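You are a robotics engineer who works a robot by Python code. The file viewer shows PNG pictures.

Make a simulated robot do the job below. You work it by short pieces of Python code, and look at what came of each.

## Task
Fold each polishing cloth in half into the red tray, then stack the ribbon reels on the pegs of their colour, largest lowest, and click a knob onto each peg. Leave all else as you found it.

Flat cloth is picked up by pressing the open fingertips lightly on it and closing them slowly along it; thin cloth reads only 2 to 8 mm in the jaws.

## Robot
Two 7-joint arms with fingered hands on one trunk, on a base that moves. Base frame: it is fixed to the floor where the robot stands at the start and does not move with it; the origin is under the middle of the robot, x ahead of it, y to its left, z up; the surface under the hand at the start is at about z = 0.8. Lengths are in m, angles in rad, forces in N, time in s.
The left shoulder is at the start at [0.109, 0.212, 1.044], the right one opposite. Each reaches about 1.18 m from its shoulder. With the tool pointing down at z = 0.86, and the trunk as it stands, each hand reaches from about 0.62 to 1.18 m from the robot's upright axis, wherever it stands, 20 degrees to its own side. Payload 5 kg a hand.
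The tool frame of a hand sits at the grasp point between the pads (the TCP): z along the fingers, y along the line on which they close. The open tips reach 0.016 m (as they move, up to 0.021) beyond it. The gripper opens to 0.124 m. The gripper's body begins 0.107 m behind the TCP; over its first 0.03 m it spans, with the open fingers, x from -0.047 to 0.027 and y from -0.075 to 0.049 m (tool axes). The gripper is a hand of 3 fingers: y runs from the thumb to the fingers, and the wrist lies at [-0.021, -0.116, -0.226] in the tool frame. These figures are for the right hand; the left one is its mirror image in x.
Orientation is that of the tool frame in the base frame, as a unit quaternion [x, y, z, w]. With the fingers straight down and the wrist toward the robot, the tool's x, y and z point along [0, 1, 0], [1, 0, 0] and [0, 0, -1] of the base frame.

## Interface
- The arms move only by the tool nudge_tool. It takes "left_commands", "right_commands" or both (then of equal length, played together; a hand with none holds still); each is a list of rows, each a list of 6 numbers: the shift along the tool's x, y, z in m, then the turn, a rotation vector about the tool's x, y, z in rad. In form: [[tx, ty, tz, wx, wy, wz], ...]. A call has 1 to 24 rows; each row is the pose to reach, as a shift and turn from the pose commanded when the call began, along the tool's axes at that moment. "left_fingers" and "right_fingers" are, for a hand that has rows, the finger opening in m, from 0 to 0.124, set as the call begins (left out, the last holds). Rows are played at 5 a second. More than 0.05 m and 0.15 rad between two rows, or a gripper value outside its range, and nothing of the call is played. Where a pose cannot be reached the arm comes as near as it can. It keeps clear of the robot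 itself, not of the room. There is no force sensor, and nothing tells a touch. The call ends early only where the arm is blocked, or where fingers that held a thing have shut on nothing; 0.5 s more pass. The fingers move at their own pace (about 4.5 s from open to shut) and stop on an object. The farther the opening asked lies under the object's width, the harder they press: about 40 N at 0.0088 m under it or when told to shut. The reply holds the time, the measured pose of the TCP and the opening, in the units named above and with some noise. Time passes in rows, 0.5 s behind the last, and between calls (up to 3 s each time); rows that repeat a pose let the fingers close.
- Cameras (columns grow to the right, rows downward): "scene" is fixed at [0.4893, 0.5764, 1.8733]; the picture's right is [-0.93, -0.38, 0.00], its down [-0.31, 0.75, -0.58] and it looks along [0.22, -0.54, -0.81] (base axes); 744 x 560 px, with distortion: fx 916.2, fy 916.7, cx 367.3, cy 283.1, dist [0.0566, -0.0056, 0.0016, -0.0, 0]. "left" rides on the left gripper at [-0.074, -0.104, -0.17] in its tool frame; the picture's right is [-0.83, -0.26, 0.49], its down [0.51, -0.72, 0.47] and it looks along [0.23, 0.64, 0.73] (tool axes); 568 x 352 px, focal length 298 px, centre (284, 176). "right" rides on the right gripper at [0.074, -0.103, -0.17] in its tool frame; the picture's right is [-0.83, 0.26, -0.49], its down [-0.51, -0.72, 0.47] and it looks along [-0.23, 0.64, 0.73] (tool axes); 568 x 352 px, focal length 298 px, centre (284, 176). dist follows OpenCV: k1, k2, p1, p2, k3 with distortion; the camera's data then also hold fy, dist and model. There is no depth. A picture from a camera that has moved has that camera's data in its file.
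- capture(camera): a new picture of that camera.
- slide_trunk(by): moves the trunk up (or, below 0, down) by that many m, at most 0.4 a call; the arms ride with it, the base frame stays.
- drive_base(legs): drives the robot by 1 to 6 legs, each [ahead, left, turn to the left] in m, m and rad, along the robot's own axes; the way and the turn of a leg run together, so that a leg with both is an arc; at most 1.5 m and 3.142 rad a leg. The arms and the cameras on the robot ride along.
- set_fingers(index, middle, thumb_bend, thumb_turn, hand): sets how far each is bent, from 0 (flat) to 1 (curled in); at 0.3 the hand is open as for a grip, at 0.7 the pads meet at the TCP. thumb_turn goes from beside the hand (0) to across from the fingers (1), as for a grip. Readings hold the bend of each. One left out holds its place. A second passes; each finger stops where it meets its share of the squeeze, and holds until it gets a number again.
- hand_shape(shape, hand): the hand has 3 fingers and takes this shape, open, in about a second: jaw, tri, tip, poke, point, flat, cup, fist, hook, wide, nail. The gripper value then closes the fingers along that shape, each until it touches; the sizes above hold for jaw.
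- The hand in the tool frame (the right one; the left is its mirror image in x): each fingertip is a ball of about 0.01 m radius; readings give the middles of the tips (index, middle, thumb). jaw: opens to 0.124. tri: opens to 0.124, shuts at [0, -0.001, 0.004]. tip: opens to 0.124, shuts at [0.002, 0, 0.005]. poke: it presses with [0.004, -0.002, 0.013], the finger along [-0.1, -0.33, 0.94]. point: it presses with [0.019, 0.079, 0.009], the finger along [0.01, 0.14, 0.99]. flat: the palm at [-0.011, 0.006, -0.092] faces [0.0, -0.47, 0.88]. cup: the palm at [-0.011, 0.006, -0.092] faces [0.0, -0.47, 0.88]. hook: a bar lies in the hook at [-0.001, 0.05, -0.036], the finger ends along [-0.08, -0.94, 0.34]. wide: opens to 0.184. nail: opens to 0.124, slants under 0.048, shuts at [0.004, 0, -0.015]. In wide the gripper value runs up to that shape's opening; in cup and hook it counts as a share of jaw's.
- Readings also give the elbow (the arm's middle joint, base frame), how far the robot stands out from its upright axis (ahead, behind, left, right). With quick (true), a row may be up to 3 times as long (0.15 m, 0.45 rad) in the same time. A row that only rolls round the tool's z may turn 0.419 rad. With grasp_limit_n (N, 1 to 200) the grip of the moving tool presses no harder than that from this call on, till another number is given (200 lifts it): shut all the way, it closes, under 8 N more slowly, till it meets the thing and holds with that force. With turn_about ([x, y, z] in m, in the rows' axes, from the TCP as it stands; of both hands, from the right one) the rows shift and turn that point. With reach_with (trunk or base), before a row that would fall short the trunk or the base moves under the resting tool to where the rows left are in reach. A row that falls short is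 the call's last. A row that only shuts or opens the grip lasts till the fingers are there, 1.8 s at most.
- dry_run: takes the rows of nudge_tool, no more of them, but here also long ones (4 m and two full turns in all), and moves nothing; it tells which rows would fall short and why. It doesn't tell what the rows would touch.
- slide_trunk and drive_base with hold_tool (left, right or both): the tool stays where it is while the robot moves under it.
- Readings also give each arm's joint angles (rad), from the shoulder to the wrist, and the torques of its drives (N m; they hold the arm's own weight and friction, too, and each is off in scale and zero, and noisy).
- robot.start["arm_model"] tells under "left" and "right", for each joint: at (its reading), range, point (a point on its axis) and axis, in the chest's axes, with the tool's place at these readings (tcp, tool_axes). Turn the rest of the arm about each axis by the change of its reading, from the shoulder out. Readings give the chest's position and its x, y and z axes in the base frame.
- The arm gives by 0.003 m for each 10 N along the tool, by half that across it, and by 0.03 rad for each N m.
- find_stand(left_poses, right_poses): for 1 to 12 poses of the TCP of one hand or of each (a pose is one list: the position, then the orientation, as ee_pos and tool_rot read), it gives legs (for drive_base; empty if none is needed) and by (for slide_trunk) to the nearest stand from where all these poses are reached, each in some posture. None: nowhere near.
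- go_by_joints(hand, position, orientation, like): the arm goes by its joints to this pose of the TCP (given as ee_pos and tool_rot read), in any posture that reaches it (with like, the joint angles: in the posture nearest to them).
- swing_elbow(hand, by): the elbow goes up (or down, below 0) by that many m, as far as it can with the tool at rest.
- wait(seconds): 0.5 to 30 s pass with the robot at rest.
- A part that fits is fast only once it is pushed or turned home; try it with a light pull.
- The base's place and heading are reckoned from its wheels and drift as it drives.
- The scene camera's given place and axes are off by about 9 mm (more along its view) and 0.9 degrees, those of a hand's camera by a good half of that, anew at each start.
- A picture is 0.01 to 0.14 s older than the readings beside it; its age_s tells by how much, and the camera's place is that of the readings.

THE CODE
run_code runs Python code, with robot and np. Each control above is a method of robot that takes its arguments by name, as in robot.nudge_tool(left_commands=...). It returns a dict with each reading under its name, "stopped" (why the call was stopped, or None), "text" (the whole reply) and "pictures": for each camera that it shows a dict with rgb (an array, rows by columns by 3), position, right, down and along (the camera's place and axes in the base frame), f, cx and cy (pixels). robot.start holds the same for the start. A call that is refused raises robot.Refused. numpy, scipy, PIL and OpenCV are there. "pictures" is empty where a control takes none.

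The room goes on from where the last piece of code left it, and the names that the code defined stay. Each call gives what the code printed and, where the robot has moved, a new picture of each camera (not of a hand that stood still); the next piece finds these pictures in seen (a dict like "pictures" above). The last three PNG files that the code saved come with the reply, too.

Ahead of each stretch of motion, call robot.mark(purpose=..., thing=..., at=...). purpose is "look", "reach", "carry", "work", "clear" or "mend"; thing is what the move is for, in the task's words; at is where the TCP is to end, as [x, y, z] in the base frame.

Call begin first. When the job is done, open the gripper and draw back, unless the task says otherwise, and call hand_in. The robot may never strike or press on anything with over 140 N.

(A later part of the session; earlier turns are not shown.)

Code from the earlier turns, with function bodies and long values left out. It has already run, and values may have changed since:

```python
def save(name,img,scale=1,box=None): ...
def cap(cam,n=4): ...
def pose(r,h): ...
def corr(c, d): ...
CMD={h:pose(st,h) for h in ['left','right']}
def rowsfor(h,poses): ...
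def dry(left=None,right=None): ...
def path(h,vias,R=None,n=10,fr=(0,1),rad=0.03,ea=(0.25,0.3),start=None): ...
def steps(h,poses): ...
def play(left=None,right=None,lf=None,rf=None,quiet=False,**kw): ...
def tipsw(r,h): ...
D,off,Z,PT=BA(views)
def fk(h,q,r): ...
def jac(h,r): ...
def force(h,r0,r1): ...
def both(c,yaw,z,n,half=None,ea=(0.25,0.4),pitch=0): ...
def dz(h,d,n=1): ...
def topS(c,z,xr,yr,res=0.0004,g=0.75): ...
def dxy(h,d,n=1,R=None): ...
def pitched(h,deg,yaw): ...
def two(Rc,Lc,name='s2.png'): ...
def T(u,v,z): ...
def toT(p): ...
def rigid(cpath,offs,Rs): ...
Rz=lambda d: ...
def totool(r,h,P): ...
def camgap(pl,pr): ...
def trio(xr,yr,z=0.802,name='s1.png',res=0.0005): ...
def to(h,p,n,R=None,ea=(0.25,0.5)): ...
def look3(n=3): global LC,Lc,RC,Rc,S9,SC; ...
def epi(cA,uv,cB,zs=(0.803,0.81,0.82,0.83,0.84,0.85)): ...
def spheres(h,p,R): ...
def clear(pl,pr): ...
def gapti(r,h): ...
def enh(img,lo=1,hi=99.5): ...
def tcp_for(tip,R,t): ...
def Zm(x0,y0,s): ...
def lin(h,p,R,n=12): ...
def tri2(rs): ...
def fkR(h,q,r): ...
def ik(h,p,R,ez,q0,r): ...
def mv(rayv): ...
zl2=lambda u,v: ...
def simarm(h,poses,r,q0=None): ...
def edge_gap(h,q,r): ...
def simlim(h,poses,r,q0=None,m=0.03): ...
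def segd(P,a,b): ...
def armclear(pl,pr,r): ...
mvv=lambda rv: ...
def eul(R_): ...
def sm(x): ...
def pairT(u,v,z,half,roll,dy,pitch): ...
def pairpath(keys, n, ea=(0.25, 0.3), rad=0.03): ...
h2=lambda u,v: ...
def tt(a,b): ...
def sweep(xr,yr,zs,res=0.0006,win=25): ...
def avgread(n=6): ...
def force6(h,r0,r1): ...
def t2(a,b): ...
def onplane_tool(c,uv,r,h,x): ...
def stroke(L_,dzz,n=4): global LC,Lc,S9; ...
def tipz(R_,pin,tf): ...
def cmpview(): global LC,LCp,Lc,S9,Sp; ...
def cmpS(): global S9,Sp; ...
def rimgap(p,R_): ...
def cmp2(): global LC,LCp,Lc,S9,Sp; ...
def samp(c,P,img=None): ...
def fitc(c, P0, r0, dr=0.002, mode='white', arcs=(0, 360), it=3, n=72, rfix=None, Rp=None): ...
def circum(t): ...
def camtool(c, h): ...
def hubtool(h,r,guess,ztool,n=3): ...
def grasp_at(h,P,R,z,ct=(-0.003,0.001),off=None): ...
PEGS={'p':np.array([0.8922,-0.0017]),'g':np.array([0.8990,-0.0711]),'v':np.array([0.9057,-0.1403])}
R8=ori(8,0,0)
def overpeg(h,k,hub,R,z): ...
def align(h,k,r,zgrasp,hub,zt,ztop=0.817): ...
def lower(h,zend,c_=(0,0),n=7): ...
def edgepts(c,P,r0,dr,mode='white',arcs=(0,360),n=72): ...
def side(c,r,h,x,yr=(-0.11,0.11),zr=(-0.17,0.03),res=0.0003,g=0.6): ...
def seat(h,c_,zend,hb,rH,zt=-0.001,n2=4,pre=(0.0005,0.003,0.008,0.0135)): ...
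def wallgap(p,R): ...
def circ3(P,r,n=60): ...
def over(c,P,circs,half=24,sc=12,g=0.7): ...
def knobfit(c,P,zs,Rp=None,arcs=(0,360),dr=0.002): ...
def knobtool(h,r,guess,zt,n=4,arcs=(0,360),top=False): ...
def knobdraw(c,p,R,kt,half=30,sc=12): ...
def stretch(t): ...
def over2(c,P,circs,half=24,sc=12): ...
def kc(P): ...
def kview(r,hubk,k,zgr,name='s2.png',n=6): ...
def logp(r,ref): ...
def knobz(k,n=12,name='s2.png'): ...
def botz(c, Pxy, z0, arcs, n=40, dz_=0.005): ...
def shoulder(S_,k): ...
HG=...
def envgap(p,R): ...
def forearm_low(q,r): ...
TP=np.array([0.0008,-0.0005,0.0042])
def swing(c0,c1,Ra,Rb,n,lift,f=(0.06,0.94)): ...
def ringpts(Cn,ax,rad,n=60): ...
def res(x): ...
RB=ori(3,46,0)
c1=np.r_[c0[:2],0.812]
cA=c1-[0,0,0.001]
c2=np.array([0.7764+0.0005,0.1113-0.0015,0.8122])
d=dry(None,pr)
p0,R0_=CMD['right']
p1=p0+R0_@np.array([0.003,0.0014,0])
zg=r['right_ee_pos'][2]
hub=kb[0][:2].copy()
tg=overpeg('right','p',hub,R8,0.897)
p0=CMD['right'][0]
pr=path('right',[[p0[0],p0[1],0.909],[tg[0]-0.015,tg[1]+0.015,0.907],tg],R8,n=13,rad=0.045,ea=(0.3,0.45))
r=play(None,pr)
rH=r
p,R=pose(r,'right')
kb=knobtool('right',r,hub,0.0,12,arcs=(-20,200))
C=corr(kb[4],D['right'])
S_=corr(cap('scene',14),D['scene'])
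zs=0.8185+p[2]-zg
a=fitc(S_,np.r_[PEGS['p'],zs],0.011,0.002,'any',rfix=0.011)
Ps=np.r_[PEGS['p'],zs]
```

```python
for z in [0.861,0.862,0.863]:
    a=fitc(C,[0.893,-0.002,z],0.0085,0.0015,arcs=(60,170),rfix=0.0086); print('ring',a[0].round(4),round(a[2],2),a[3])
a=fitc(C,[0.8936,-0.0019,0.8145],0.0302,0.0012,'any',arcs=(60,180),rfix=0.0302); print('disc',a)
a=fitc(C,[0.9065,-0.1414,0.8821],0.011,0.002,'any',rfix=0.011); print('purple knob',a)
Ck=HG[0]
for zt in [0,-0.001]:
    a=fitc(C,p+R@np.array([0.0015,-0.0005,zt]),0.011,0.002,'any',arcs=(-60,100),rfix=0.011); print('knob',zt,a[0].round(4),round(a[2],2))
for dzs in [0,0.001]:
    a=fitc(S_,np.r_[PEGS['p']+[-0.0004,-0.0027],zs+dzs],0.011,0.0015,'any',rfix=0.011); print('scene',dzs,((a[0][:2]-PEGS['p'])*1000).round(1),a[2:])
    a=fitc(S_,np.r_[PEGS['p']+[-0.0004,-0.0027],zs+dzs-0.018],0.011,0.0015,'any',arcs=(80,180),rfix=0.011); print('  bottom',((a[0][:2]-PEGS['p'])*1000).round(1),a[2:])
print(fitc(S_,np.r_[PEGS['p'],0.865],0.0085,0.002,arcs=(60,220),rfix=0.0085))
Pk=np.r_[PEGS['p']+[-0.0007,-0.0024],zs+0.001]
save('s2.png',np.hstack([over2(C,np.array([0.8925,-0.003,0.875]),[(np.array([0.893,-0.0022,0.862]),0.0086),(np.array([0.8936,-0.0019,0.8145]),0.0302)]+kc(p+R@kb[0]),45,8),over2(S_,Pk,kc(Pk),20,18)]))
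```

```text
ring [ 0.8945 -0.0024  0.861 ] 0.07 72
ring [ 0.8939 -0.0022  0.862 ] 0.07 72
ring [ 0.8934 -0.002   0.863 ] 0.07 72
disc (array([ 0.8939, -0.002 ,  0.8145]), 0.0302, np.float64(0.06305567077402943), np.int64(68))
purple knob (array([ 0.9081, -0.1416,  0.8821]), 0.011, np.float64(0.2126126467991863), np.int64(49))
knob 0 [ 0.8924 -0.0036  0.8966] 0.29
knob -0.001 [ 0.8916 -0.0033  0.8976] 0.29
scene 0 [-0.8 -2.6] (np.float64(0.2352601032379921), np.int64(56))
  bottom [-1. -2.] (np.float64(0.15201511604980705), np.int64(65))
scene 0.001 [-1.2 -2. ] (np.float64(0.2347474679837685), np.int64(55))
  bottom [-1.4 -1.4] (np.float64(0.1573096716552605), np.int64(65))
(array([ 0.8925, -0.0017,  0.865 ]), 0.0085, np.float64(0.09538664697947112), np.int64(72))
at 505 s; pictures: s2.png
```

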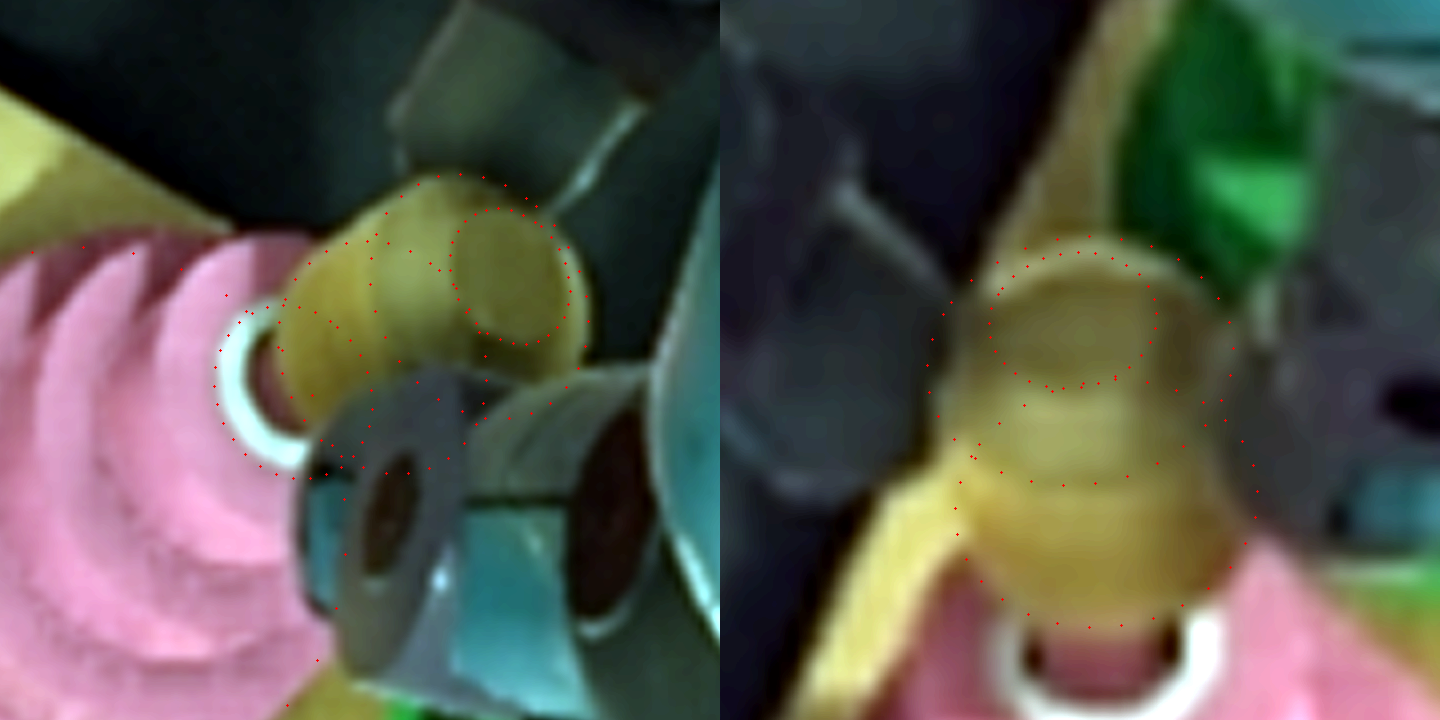

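```python
C,S_=kview(rH,hub,'p',zg)
p,R=pose(rH,'right'); print(p)
print(PEGS)
```

```text
[ 0.8931 -0.005   0.8966]
{'p': array([ 0.8922, -0.0017]), 'g': array([ 0.899 , -0.0711]), 'v': array([ 0.9057, -0.1404])}
at 505 s; pictures: s2.png
```

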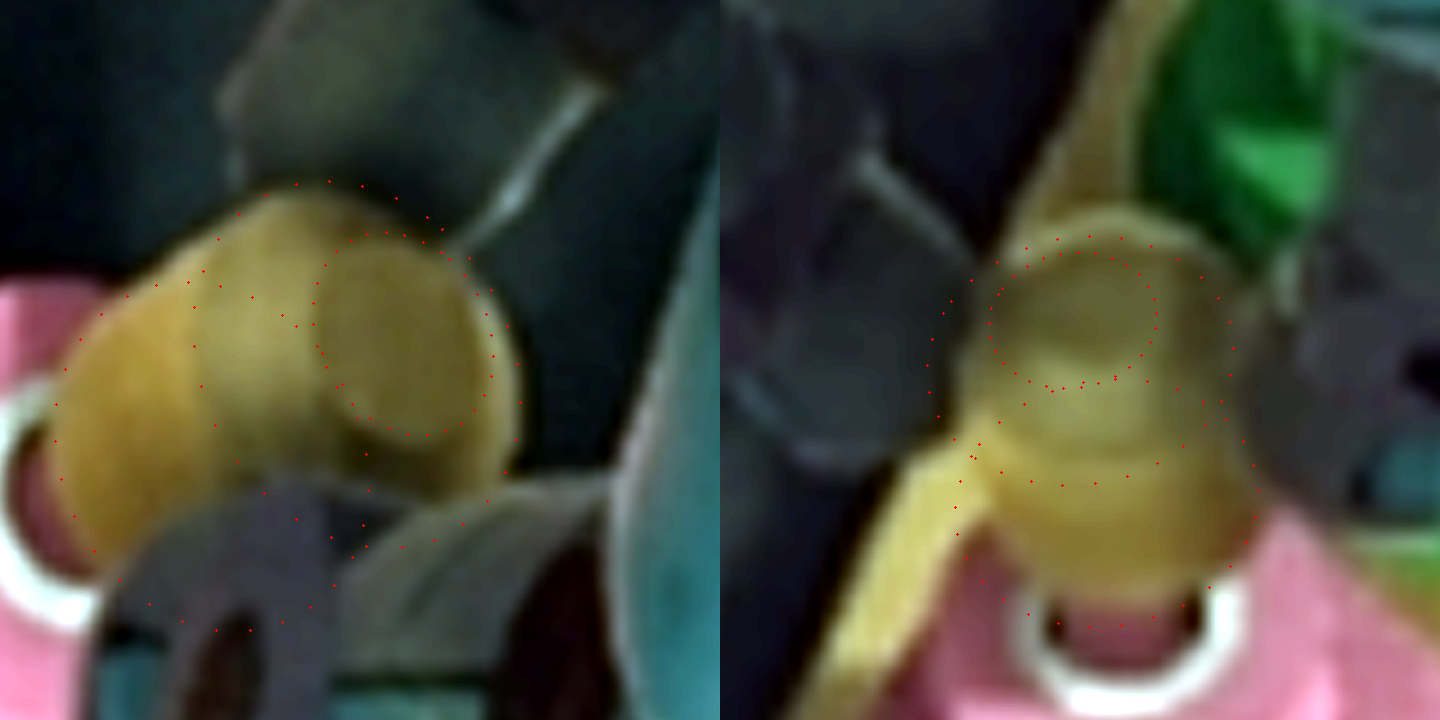

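```python
p0,R_=CMD['right']
tgt=p0+np.array([0.0010,0.0014,0])
robot.mark(purpose='work',thing='knob',at=[float(tgt[0]),float(tgt[1]),0.885])
rows=[(tgt-np.array([0,0,d]),R_) for d in (0.0012,0.004,0.008,0.012)]
r=play(right=rows)
F=logp(r,rH); r1=r
C,S_=kview(r,hub,'p',zg)
```

```text
t 506.4 stopped None
right pos [ 0.8947 -0.0038  0.8849] err mm [ 0.7 -0.  -0.1] rot err [-0.003 -0.     0.002] w 0.0185
   tips [[0.0033, 0.0171, 0.0049], [-0.0123, -0.0022, -0.0717], [0.0015, -0.0199, 0.0031]] bend [0.64, 1.0, 0.63, 1.0] tq [46.42, 1.36, 20.21, -0.67, -0.54, -0.7, 0.32]
cmd z 0.8850  z 0.8849  F [ 2.7  0.2 -0.4] xy err [ 0.7 -0. ] tips [[0.0033, 0.0171, 0.0049], [-0.0123, -0.0022, -0.0717], [0.0015, -0.0199, 0.0031]] None
at 506 s; pictures: scene, right, s2.png
```

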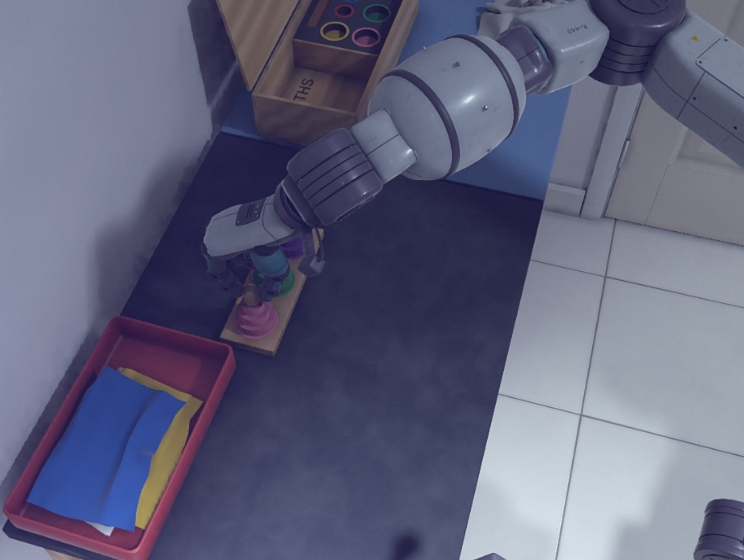

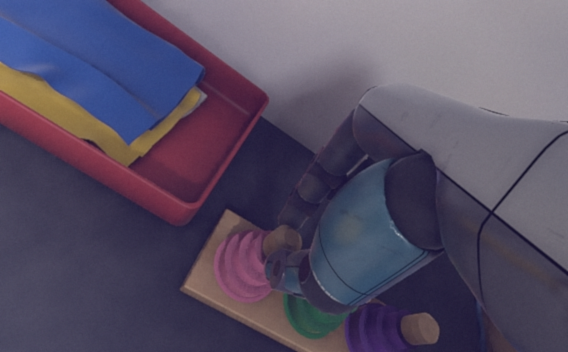

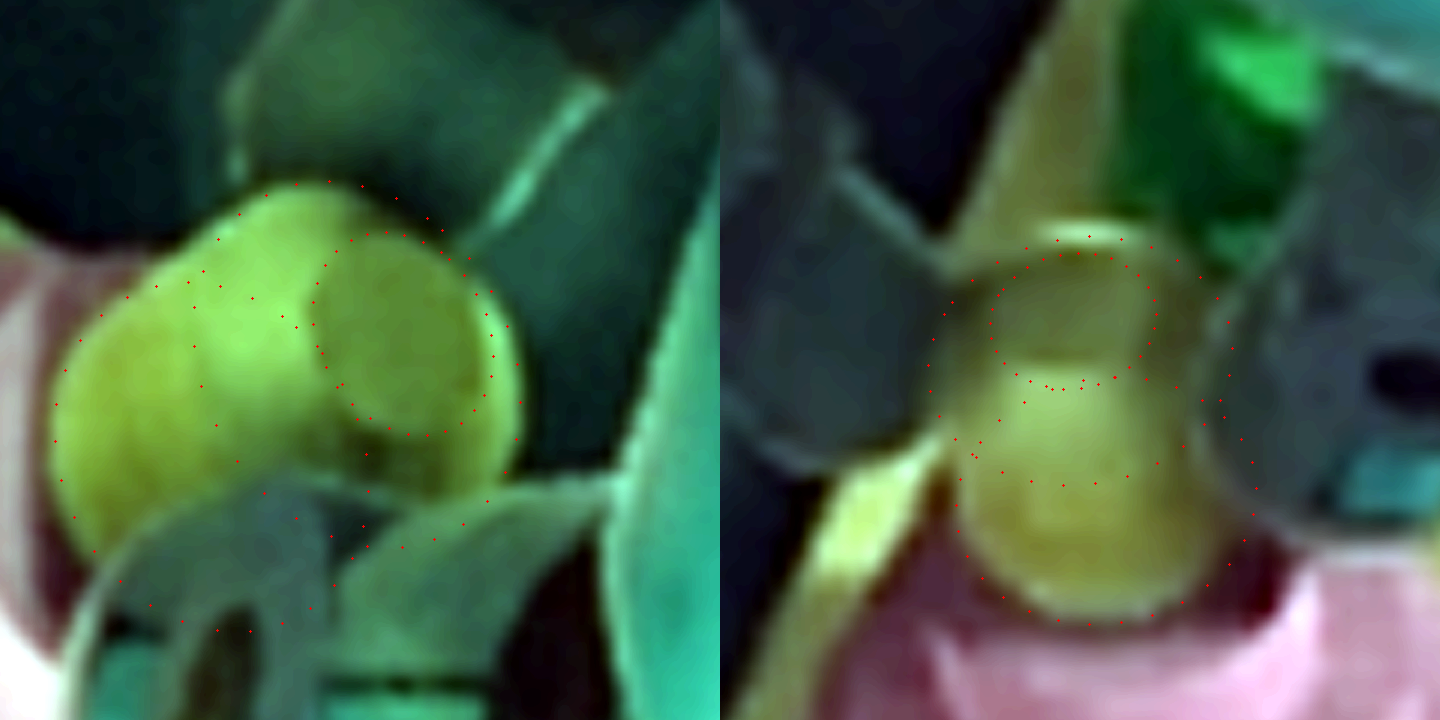

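```python
p0,R_=CMD['right']
robot.mark(purpose='work',thing='knob',at=[float(p0[0]),float(p0[1]),0.875])
rows=[(np.r_[p0[:2],z],R_) for z in (0.8843,0.8835,0.8825,0.881,0.879,0.877,0.875)]
r=play(right=rows,rf=0.012,grasp_limit_n=38)
F=logp(r,rH); r2=r
C,S_=kview(r,hub,'p',zg)
print(botz(S_,PEGS['p'],0.868,(110,130)),shoulder(S_,'p'))
```

```text
t 508.0 stopped None
right pos [ 0.8945 -0.0041  0.8812] err mm [ 0.5 -0.3  6.2] rot err [ 0.    -0.006  0.   ] w 0.0158
   tips [[0.0038, 0.0167, 0.0044], [-0.0123, -0.0022, -0.0717], [-0.0002, -0.0187, 0.0034]] bend [0.64, 1.0, 0.64, 1.0] tq [36.78, -0.04, 13.61, 0.4, 0.39, -0.23, 0.25]
cmd z 0.8750  z 0.8812  F [ 1.5 -1.5 12.1] xy err [ 0.5 -0.3] tips [[0.0038, 0.0167, 0.0044], [-0.0123, -0.0022, -0.0717], [-0.0002, -0.0187, 0.0034]] None
(0.8686, 0.8699) (0.8816, 0.4, 0.48)
at 508 s; pictures: scene, right, s2.png
```

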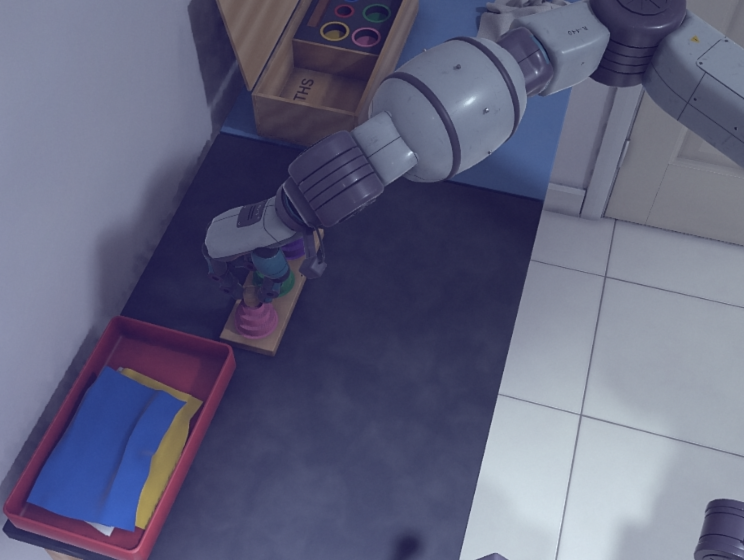

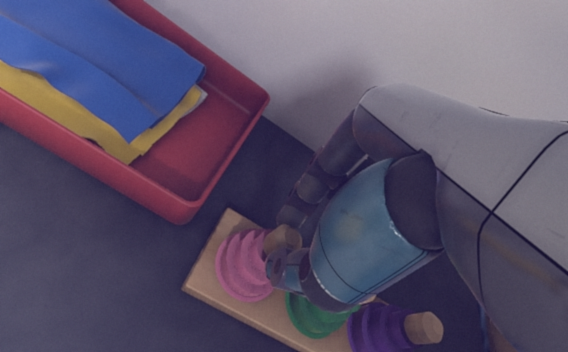

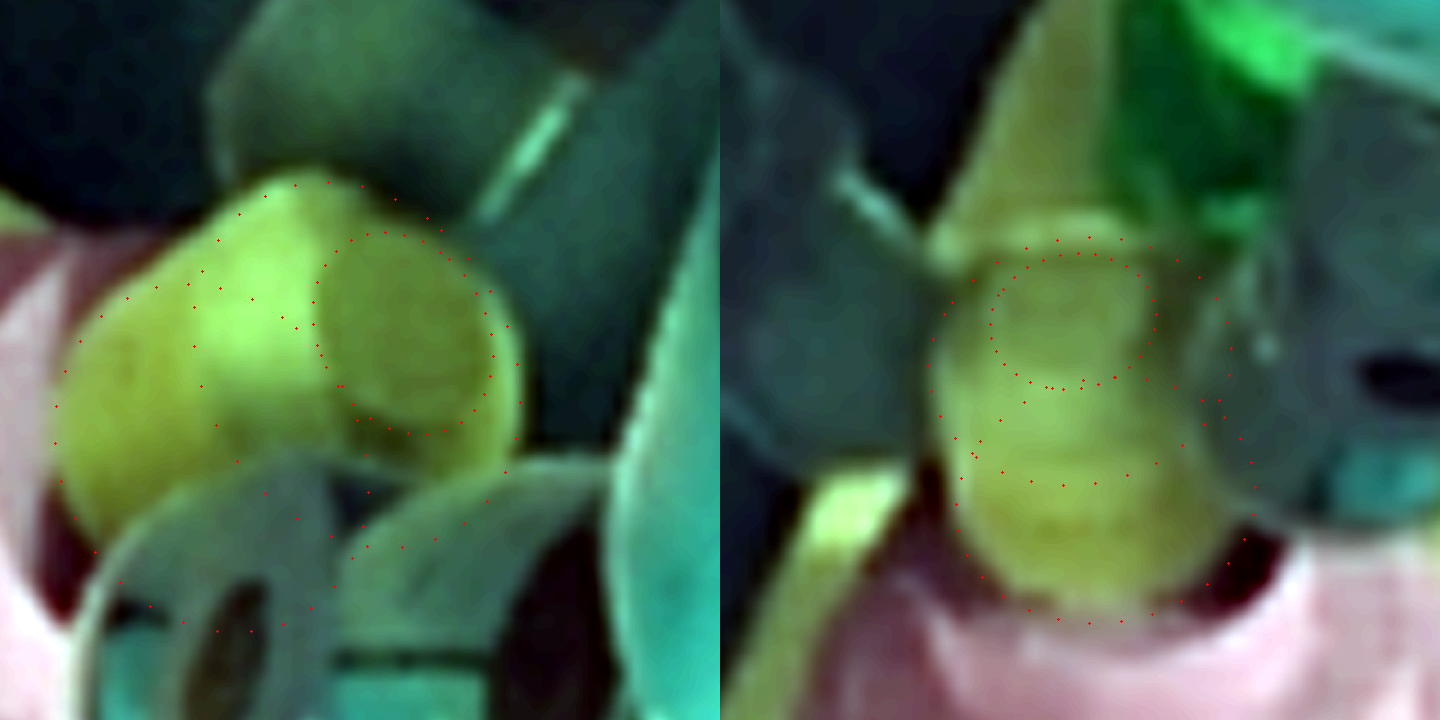

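```python
p0,R_=CMD['right']
robot.mark(purpose='work',thing='knob',at=[float(p0[0]),float(p0[1]),0.8725])
rows=[(np.r_[p0[:2],z],R_) for z in (0.8737,0.8725)]
r=play(right=rows)
F=logp(r,rH); r3=r
C,S_=kview(r,hub,'p',zg)
print(botz(S_,PEGS['p'],0.868,(110,130)),shoulder(S_,'p'))
```

```text
t 508.9 stopped None
right pos [ 0.8948 -0.0044  0.8798] err mm [ 0.8 -0.6  7.3] rot err [ 0.    -0.006  0.   ] w 0.0172
   tips [[0.0035, 0.016, 0.006], [-0.0123, -0.0022, -0.0717], [0.0015, -0.0188, 0.0038]] bend [0.65, 1.0, 0.63, 1.0] tq [35.43, -2.9, 12.71, 2.44, 0.99, -0.53, 0.27]
cmd z 0.8725  z 0.8798  F [ 3.1 -4.2 13.9] xy err [ 0.8 -0.6] tips [[0.0035, 0.016, 0.006], [-0.0123, -0.0022, -0.0717], [0.0015, -0.0188, 0.0038]] None
(0.8673, 0.8695) (0.882, -0.0, 0.38)
at 509 s; pictures: scene, s2.png
```

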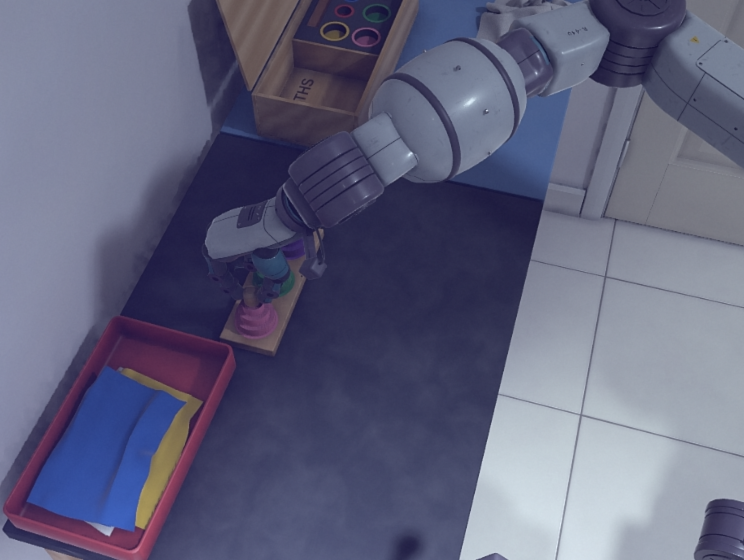

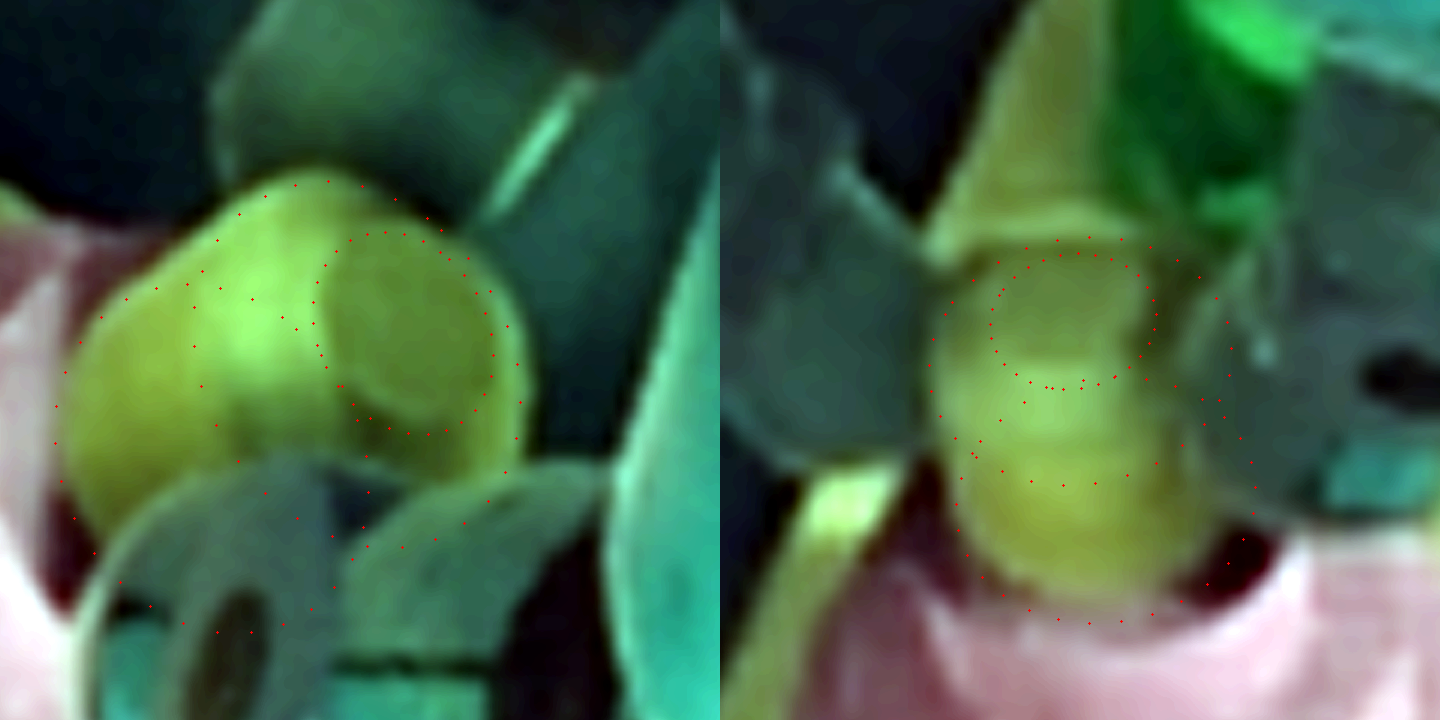

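```python
p0,R_=CMD['right']
robot.mark(purpose='work',thing='knob',at=[float(p0[0]),float(p0[1]),0.8835])
rows=[(np.r_[p0[:2],z],R_) for z in (0.876,0.880,0.8825,0.8835)]
r=play(right=rows)
F=logp(r,rH); r4=r
C,S_=kview(r,hub,'p',zg)
print(botz(S_,PEGS['p'],0.868,(110,130)),shoulder(S_,'p'))
```

```text
t 510.2 stopped None
right pos [ 0.8951 -0.0042  0.8809] err mm [ 1.1 -0.4 -2.6] rot err [-0.002  0.001  0.002] w 0.0162
   tips [[0.0026, 0.0174, 0.0049], [-0.0123, -0.0022, -0.0717], [0.0015, -0.0188, 0.0038]] bend [0.65, 1.0, 0.64, 1.0] tq [50.39, -0.38, 23.54, -1.01, -0.89, -1.32, 0.45]
cmd z 0.8835  z 0.8809  F [ 2.2 -1.6 -5.3] xy err [ 1.1 -0.4] tips [[0.0026, 0.0174, 0.0049], [-0.0123, -0.0022, -0.0717], [0.0015, -0.0188, 0.0038]] None
(0.8674, 0.8696) (0.8818, 0.2, 0.24)
at 510 s; pictures: scene, s2.png
```

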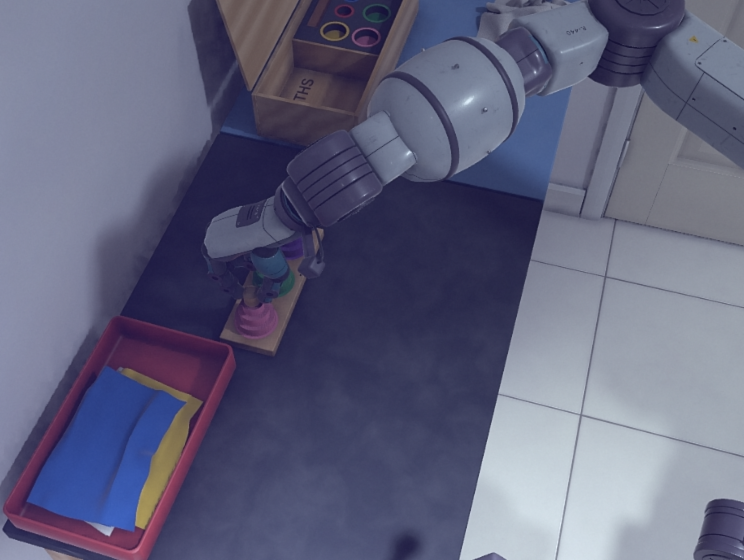

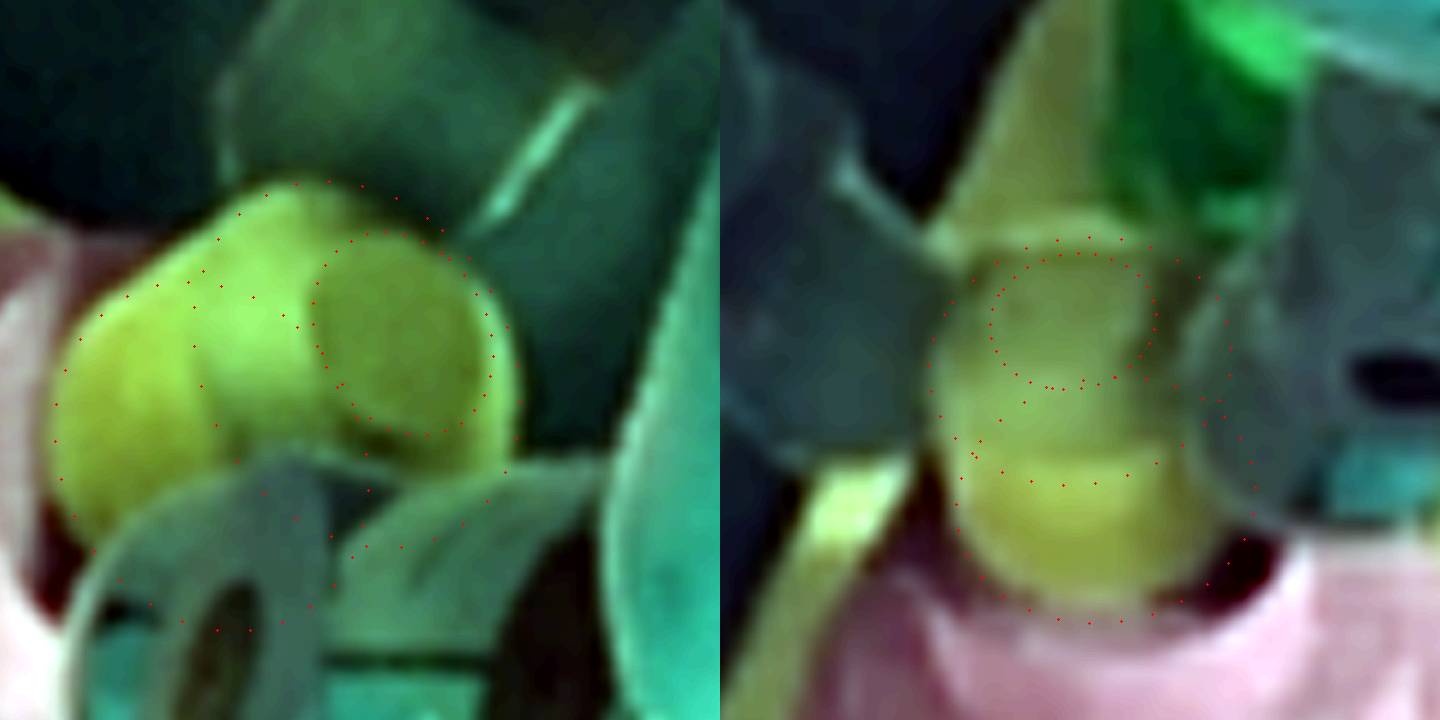

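```python
p0,R_=CMD['right']
pa=np.r_[p0[:2],0.8807]
pre=[(np.r_[p0[:2],0.8812],R_),(pa,R_),(pa+np.array([0,0,0.0003]),R_)]
goal=np.array([0.65,-0.25,0.98])
pp=path('right',[np.r_[p0[:2],0.95],goal],R_,n=16,rad=0.03,ea=(0.4,0.3),start=pre[-1])
rowsB=pre+pp
for q in rowsB: print(q[0].round(4))
print(steps('right',rowsB))
d=robot.dry_run(right_commands=rowsfor('right',rowsB)); print(d['text'][:800])
```

```text
[ 0.894  -0.0038  0.8812]
[ 0.894  -0.0038  0.8807]
[ 0.894  -0.0038  0.881 ]
[ 0.894  -0.0038  0.8856]
[ 0.894  -0.0038  0.8959]
[ 0.894  -0.0038  0.9119]
[ 0.8927 -0.0051  0.9333]
[ 0.8792 -0.0187  0.951 ]
[ 0.8562 -0.0419  0.9546]
[ 0.8299 -0.0685  0.9579]
[ 0.8032 -0.0954  0.9612]
[ 0.7766 -0.1223  0.9644]
[ 0.7499 -0.1491  0.9677]
[ 0.7233 -0.176   0.971 ]
[ 0.6983 -0.2013  0.9741]
[ 0.6784 -0.2213  0.9765]
[ 0.6637 -0.2361  0.9783]
[ 0.6543 -0.2457  0.9795]
[ 0.65 -0.25  0.98]
(np.float64(0.0380042016186946), 0.0)
every row is in reach
right fingertips at the last pose, as now bent (base frame): [[0.666, -0.245, 0.975], [0.649, -0.262, 1.051], [0.631, -0.252, 0.977]]
at 510 s; pictures: scene
```

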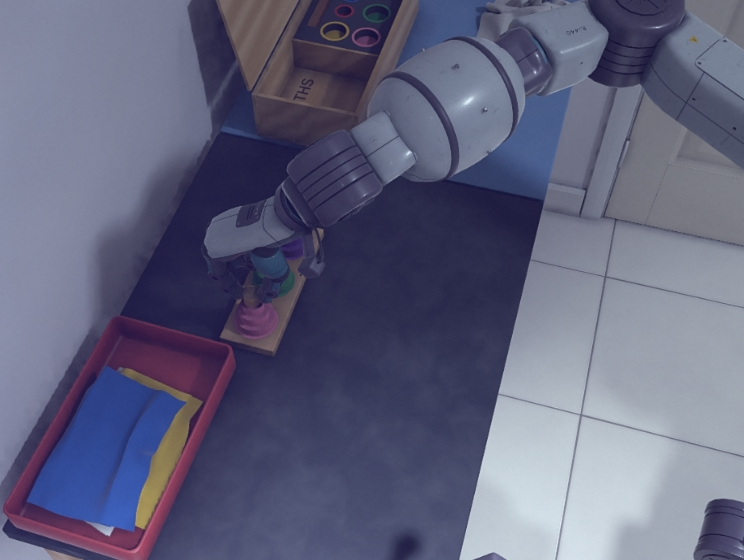

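```python
p0,R_=CMD['right']
pre=[(np.r_[p0[:2],0.8815],R_),(np.r_[p0[:2],0.8808],R_),(np.r_[p0[:2],0.8809],R_),(np.r_[p0[:2],0.8816],R_)]
pp=path('right',[np.r_[p0[:2],0.95],goal],R_,n=16,rad=0.03,ea=(0.4,0.3),start=pre[-1])
robot.mark(purpose='clear',thing='knob',at=[0.65,-0.25,0.98])
r=play(right=pre+pp,rf=0.124)
S_=corr(cap('scene',8),D['scene'])
for k in 'pgv': print(k,botz(S_,PEGS[k],0.868,(110,130)),shoulder(S_,k))
from PIL import Image
im=np.clip(S_['rgb'],0,255).astype(np.uint8)
a=Image.fromarray(im[195:375,190:350]).resize((960,1080),Image.BICUBIC)
a=np.array(a).astype(float); a=255*(a/255)**0.7
Image.fromarray(np.clip(a*1.15,0,255).astype(np.uint8)).save('f1.png')
b=np.array(Image.fromarray(im).resize((1488,1120),Image.BICUBIC)).astype(float); b=255*(b/255)**0.75
Image.fromarray(np.clip(b*1.1,0,255).astype(np.uint8)).save('f2.png')
```

```text
t 514.7 stopped None
right pos [ 0.6502 -0.2502  0.9797] err mm [ 0.2 -0.2 -0.3] rot err [-0.003 -0.     0.   ] w 0.1188
   tips [[0.0012, 0.071, 0.0032], [-0.0135, -0.0038, -0.0564], [0.0003, -0.0731, 0.0022]] bend [0.3, 0.93, 0.33, 0.97] tq [23.88, -7.76, 17.46, -5.33, -0.66, -0.91, 0.35]
p (0.8673, 0.8692) (0.8851, -0.0, 0.14)
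g (0.8676, 0.8673) (0.8853, 0.3, 0.15)
v (0.8673, 0.867) (0.885, 0.4, 0.3)
at 515 s; pictures: scene, right, f1.png, f2.png
```

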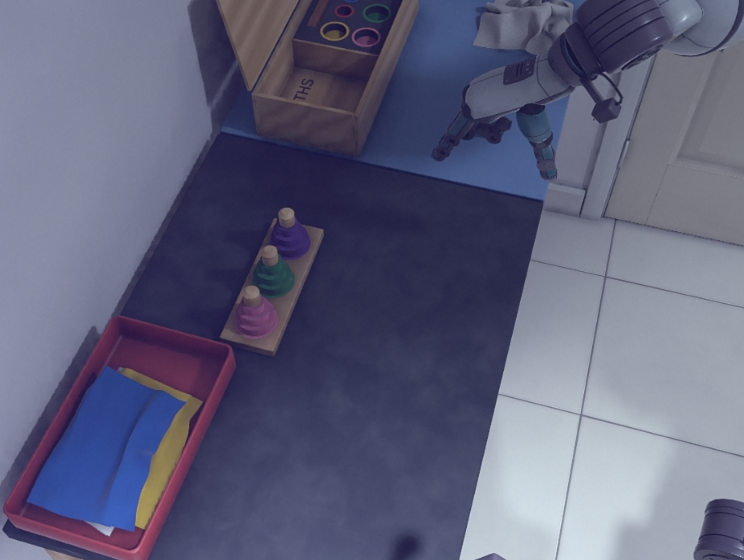

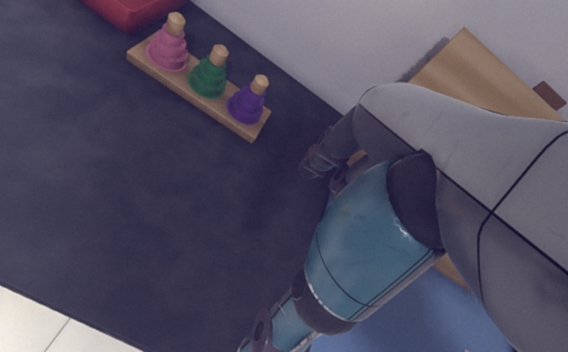

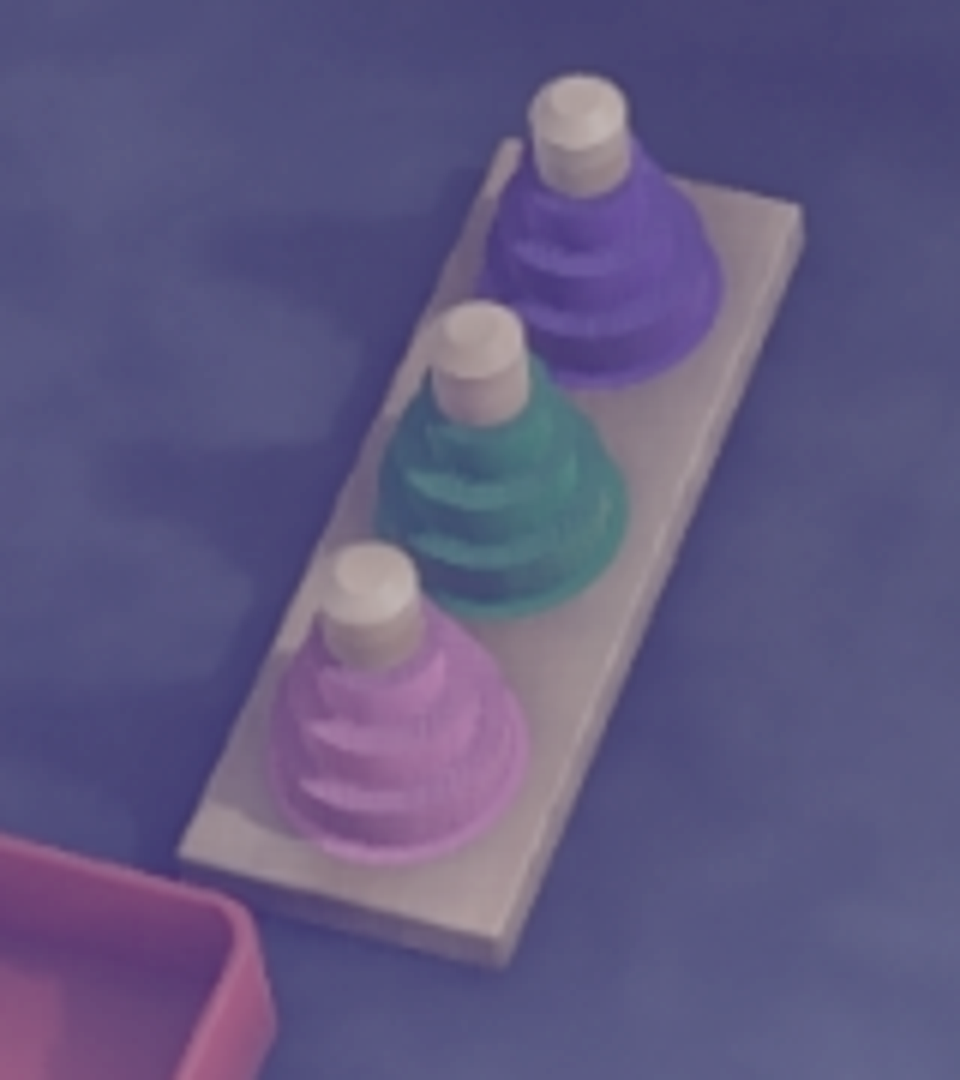

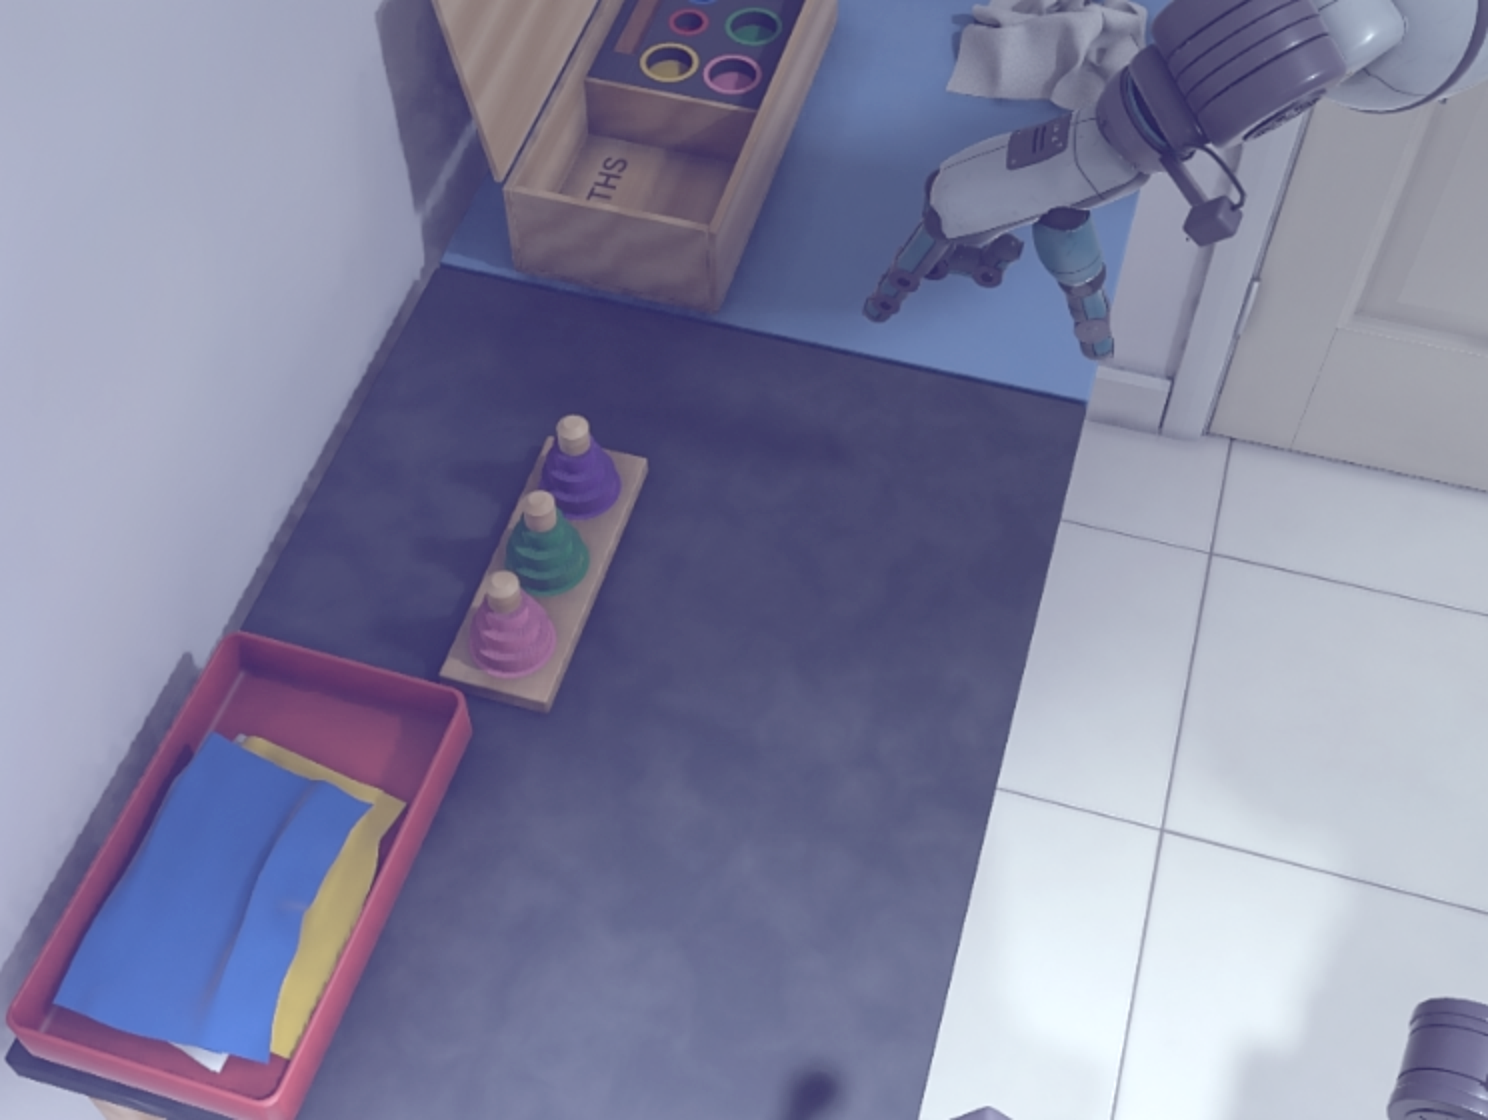

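```python
s0=robot.start['pictures']['scene']['rgb']; s1=cap('scene',4)['rgb']
def g(a): 
    a=np.clip(np.asarray(a,float),0,255); return np.clip(255*(a/255)**0.75*1.1,0,255).astype(np.uint8)
Image.fromarray(np.hstack([g(s0),g(s1)])).save('f3.png')
L=cap('left',4)['rgb']; Image.fromarray(g(L)).resize((1136,704),Image.BICUBIC).save('f4.png')
```

```text
at 515 s; pictures: f3.png, f4.png
```

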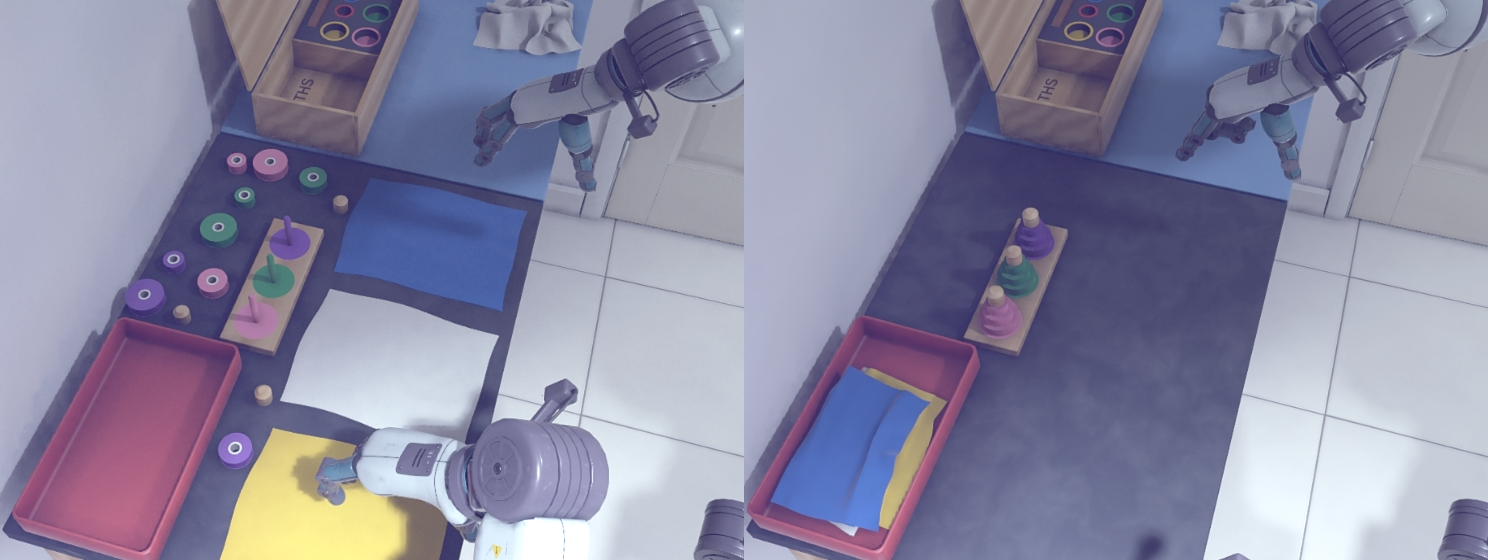

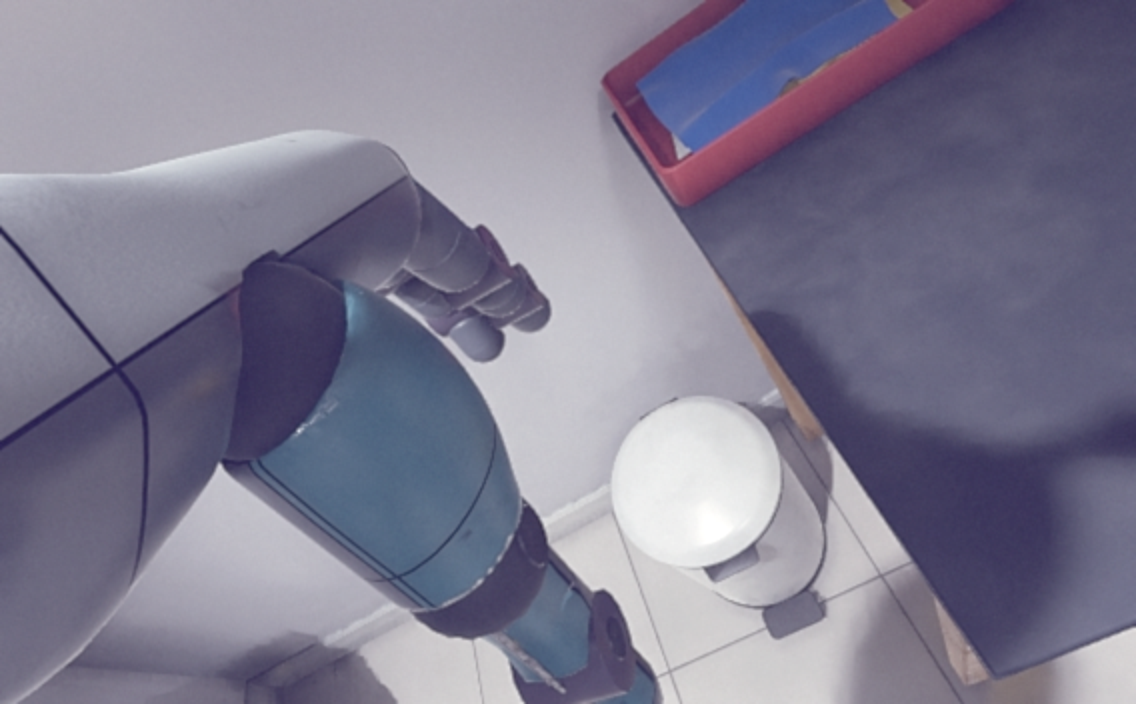

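Request:
hand_in()

```text
Handed in.
```

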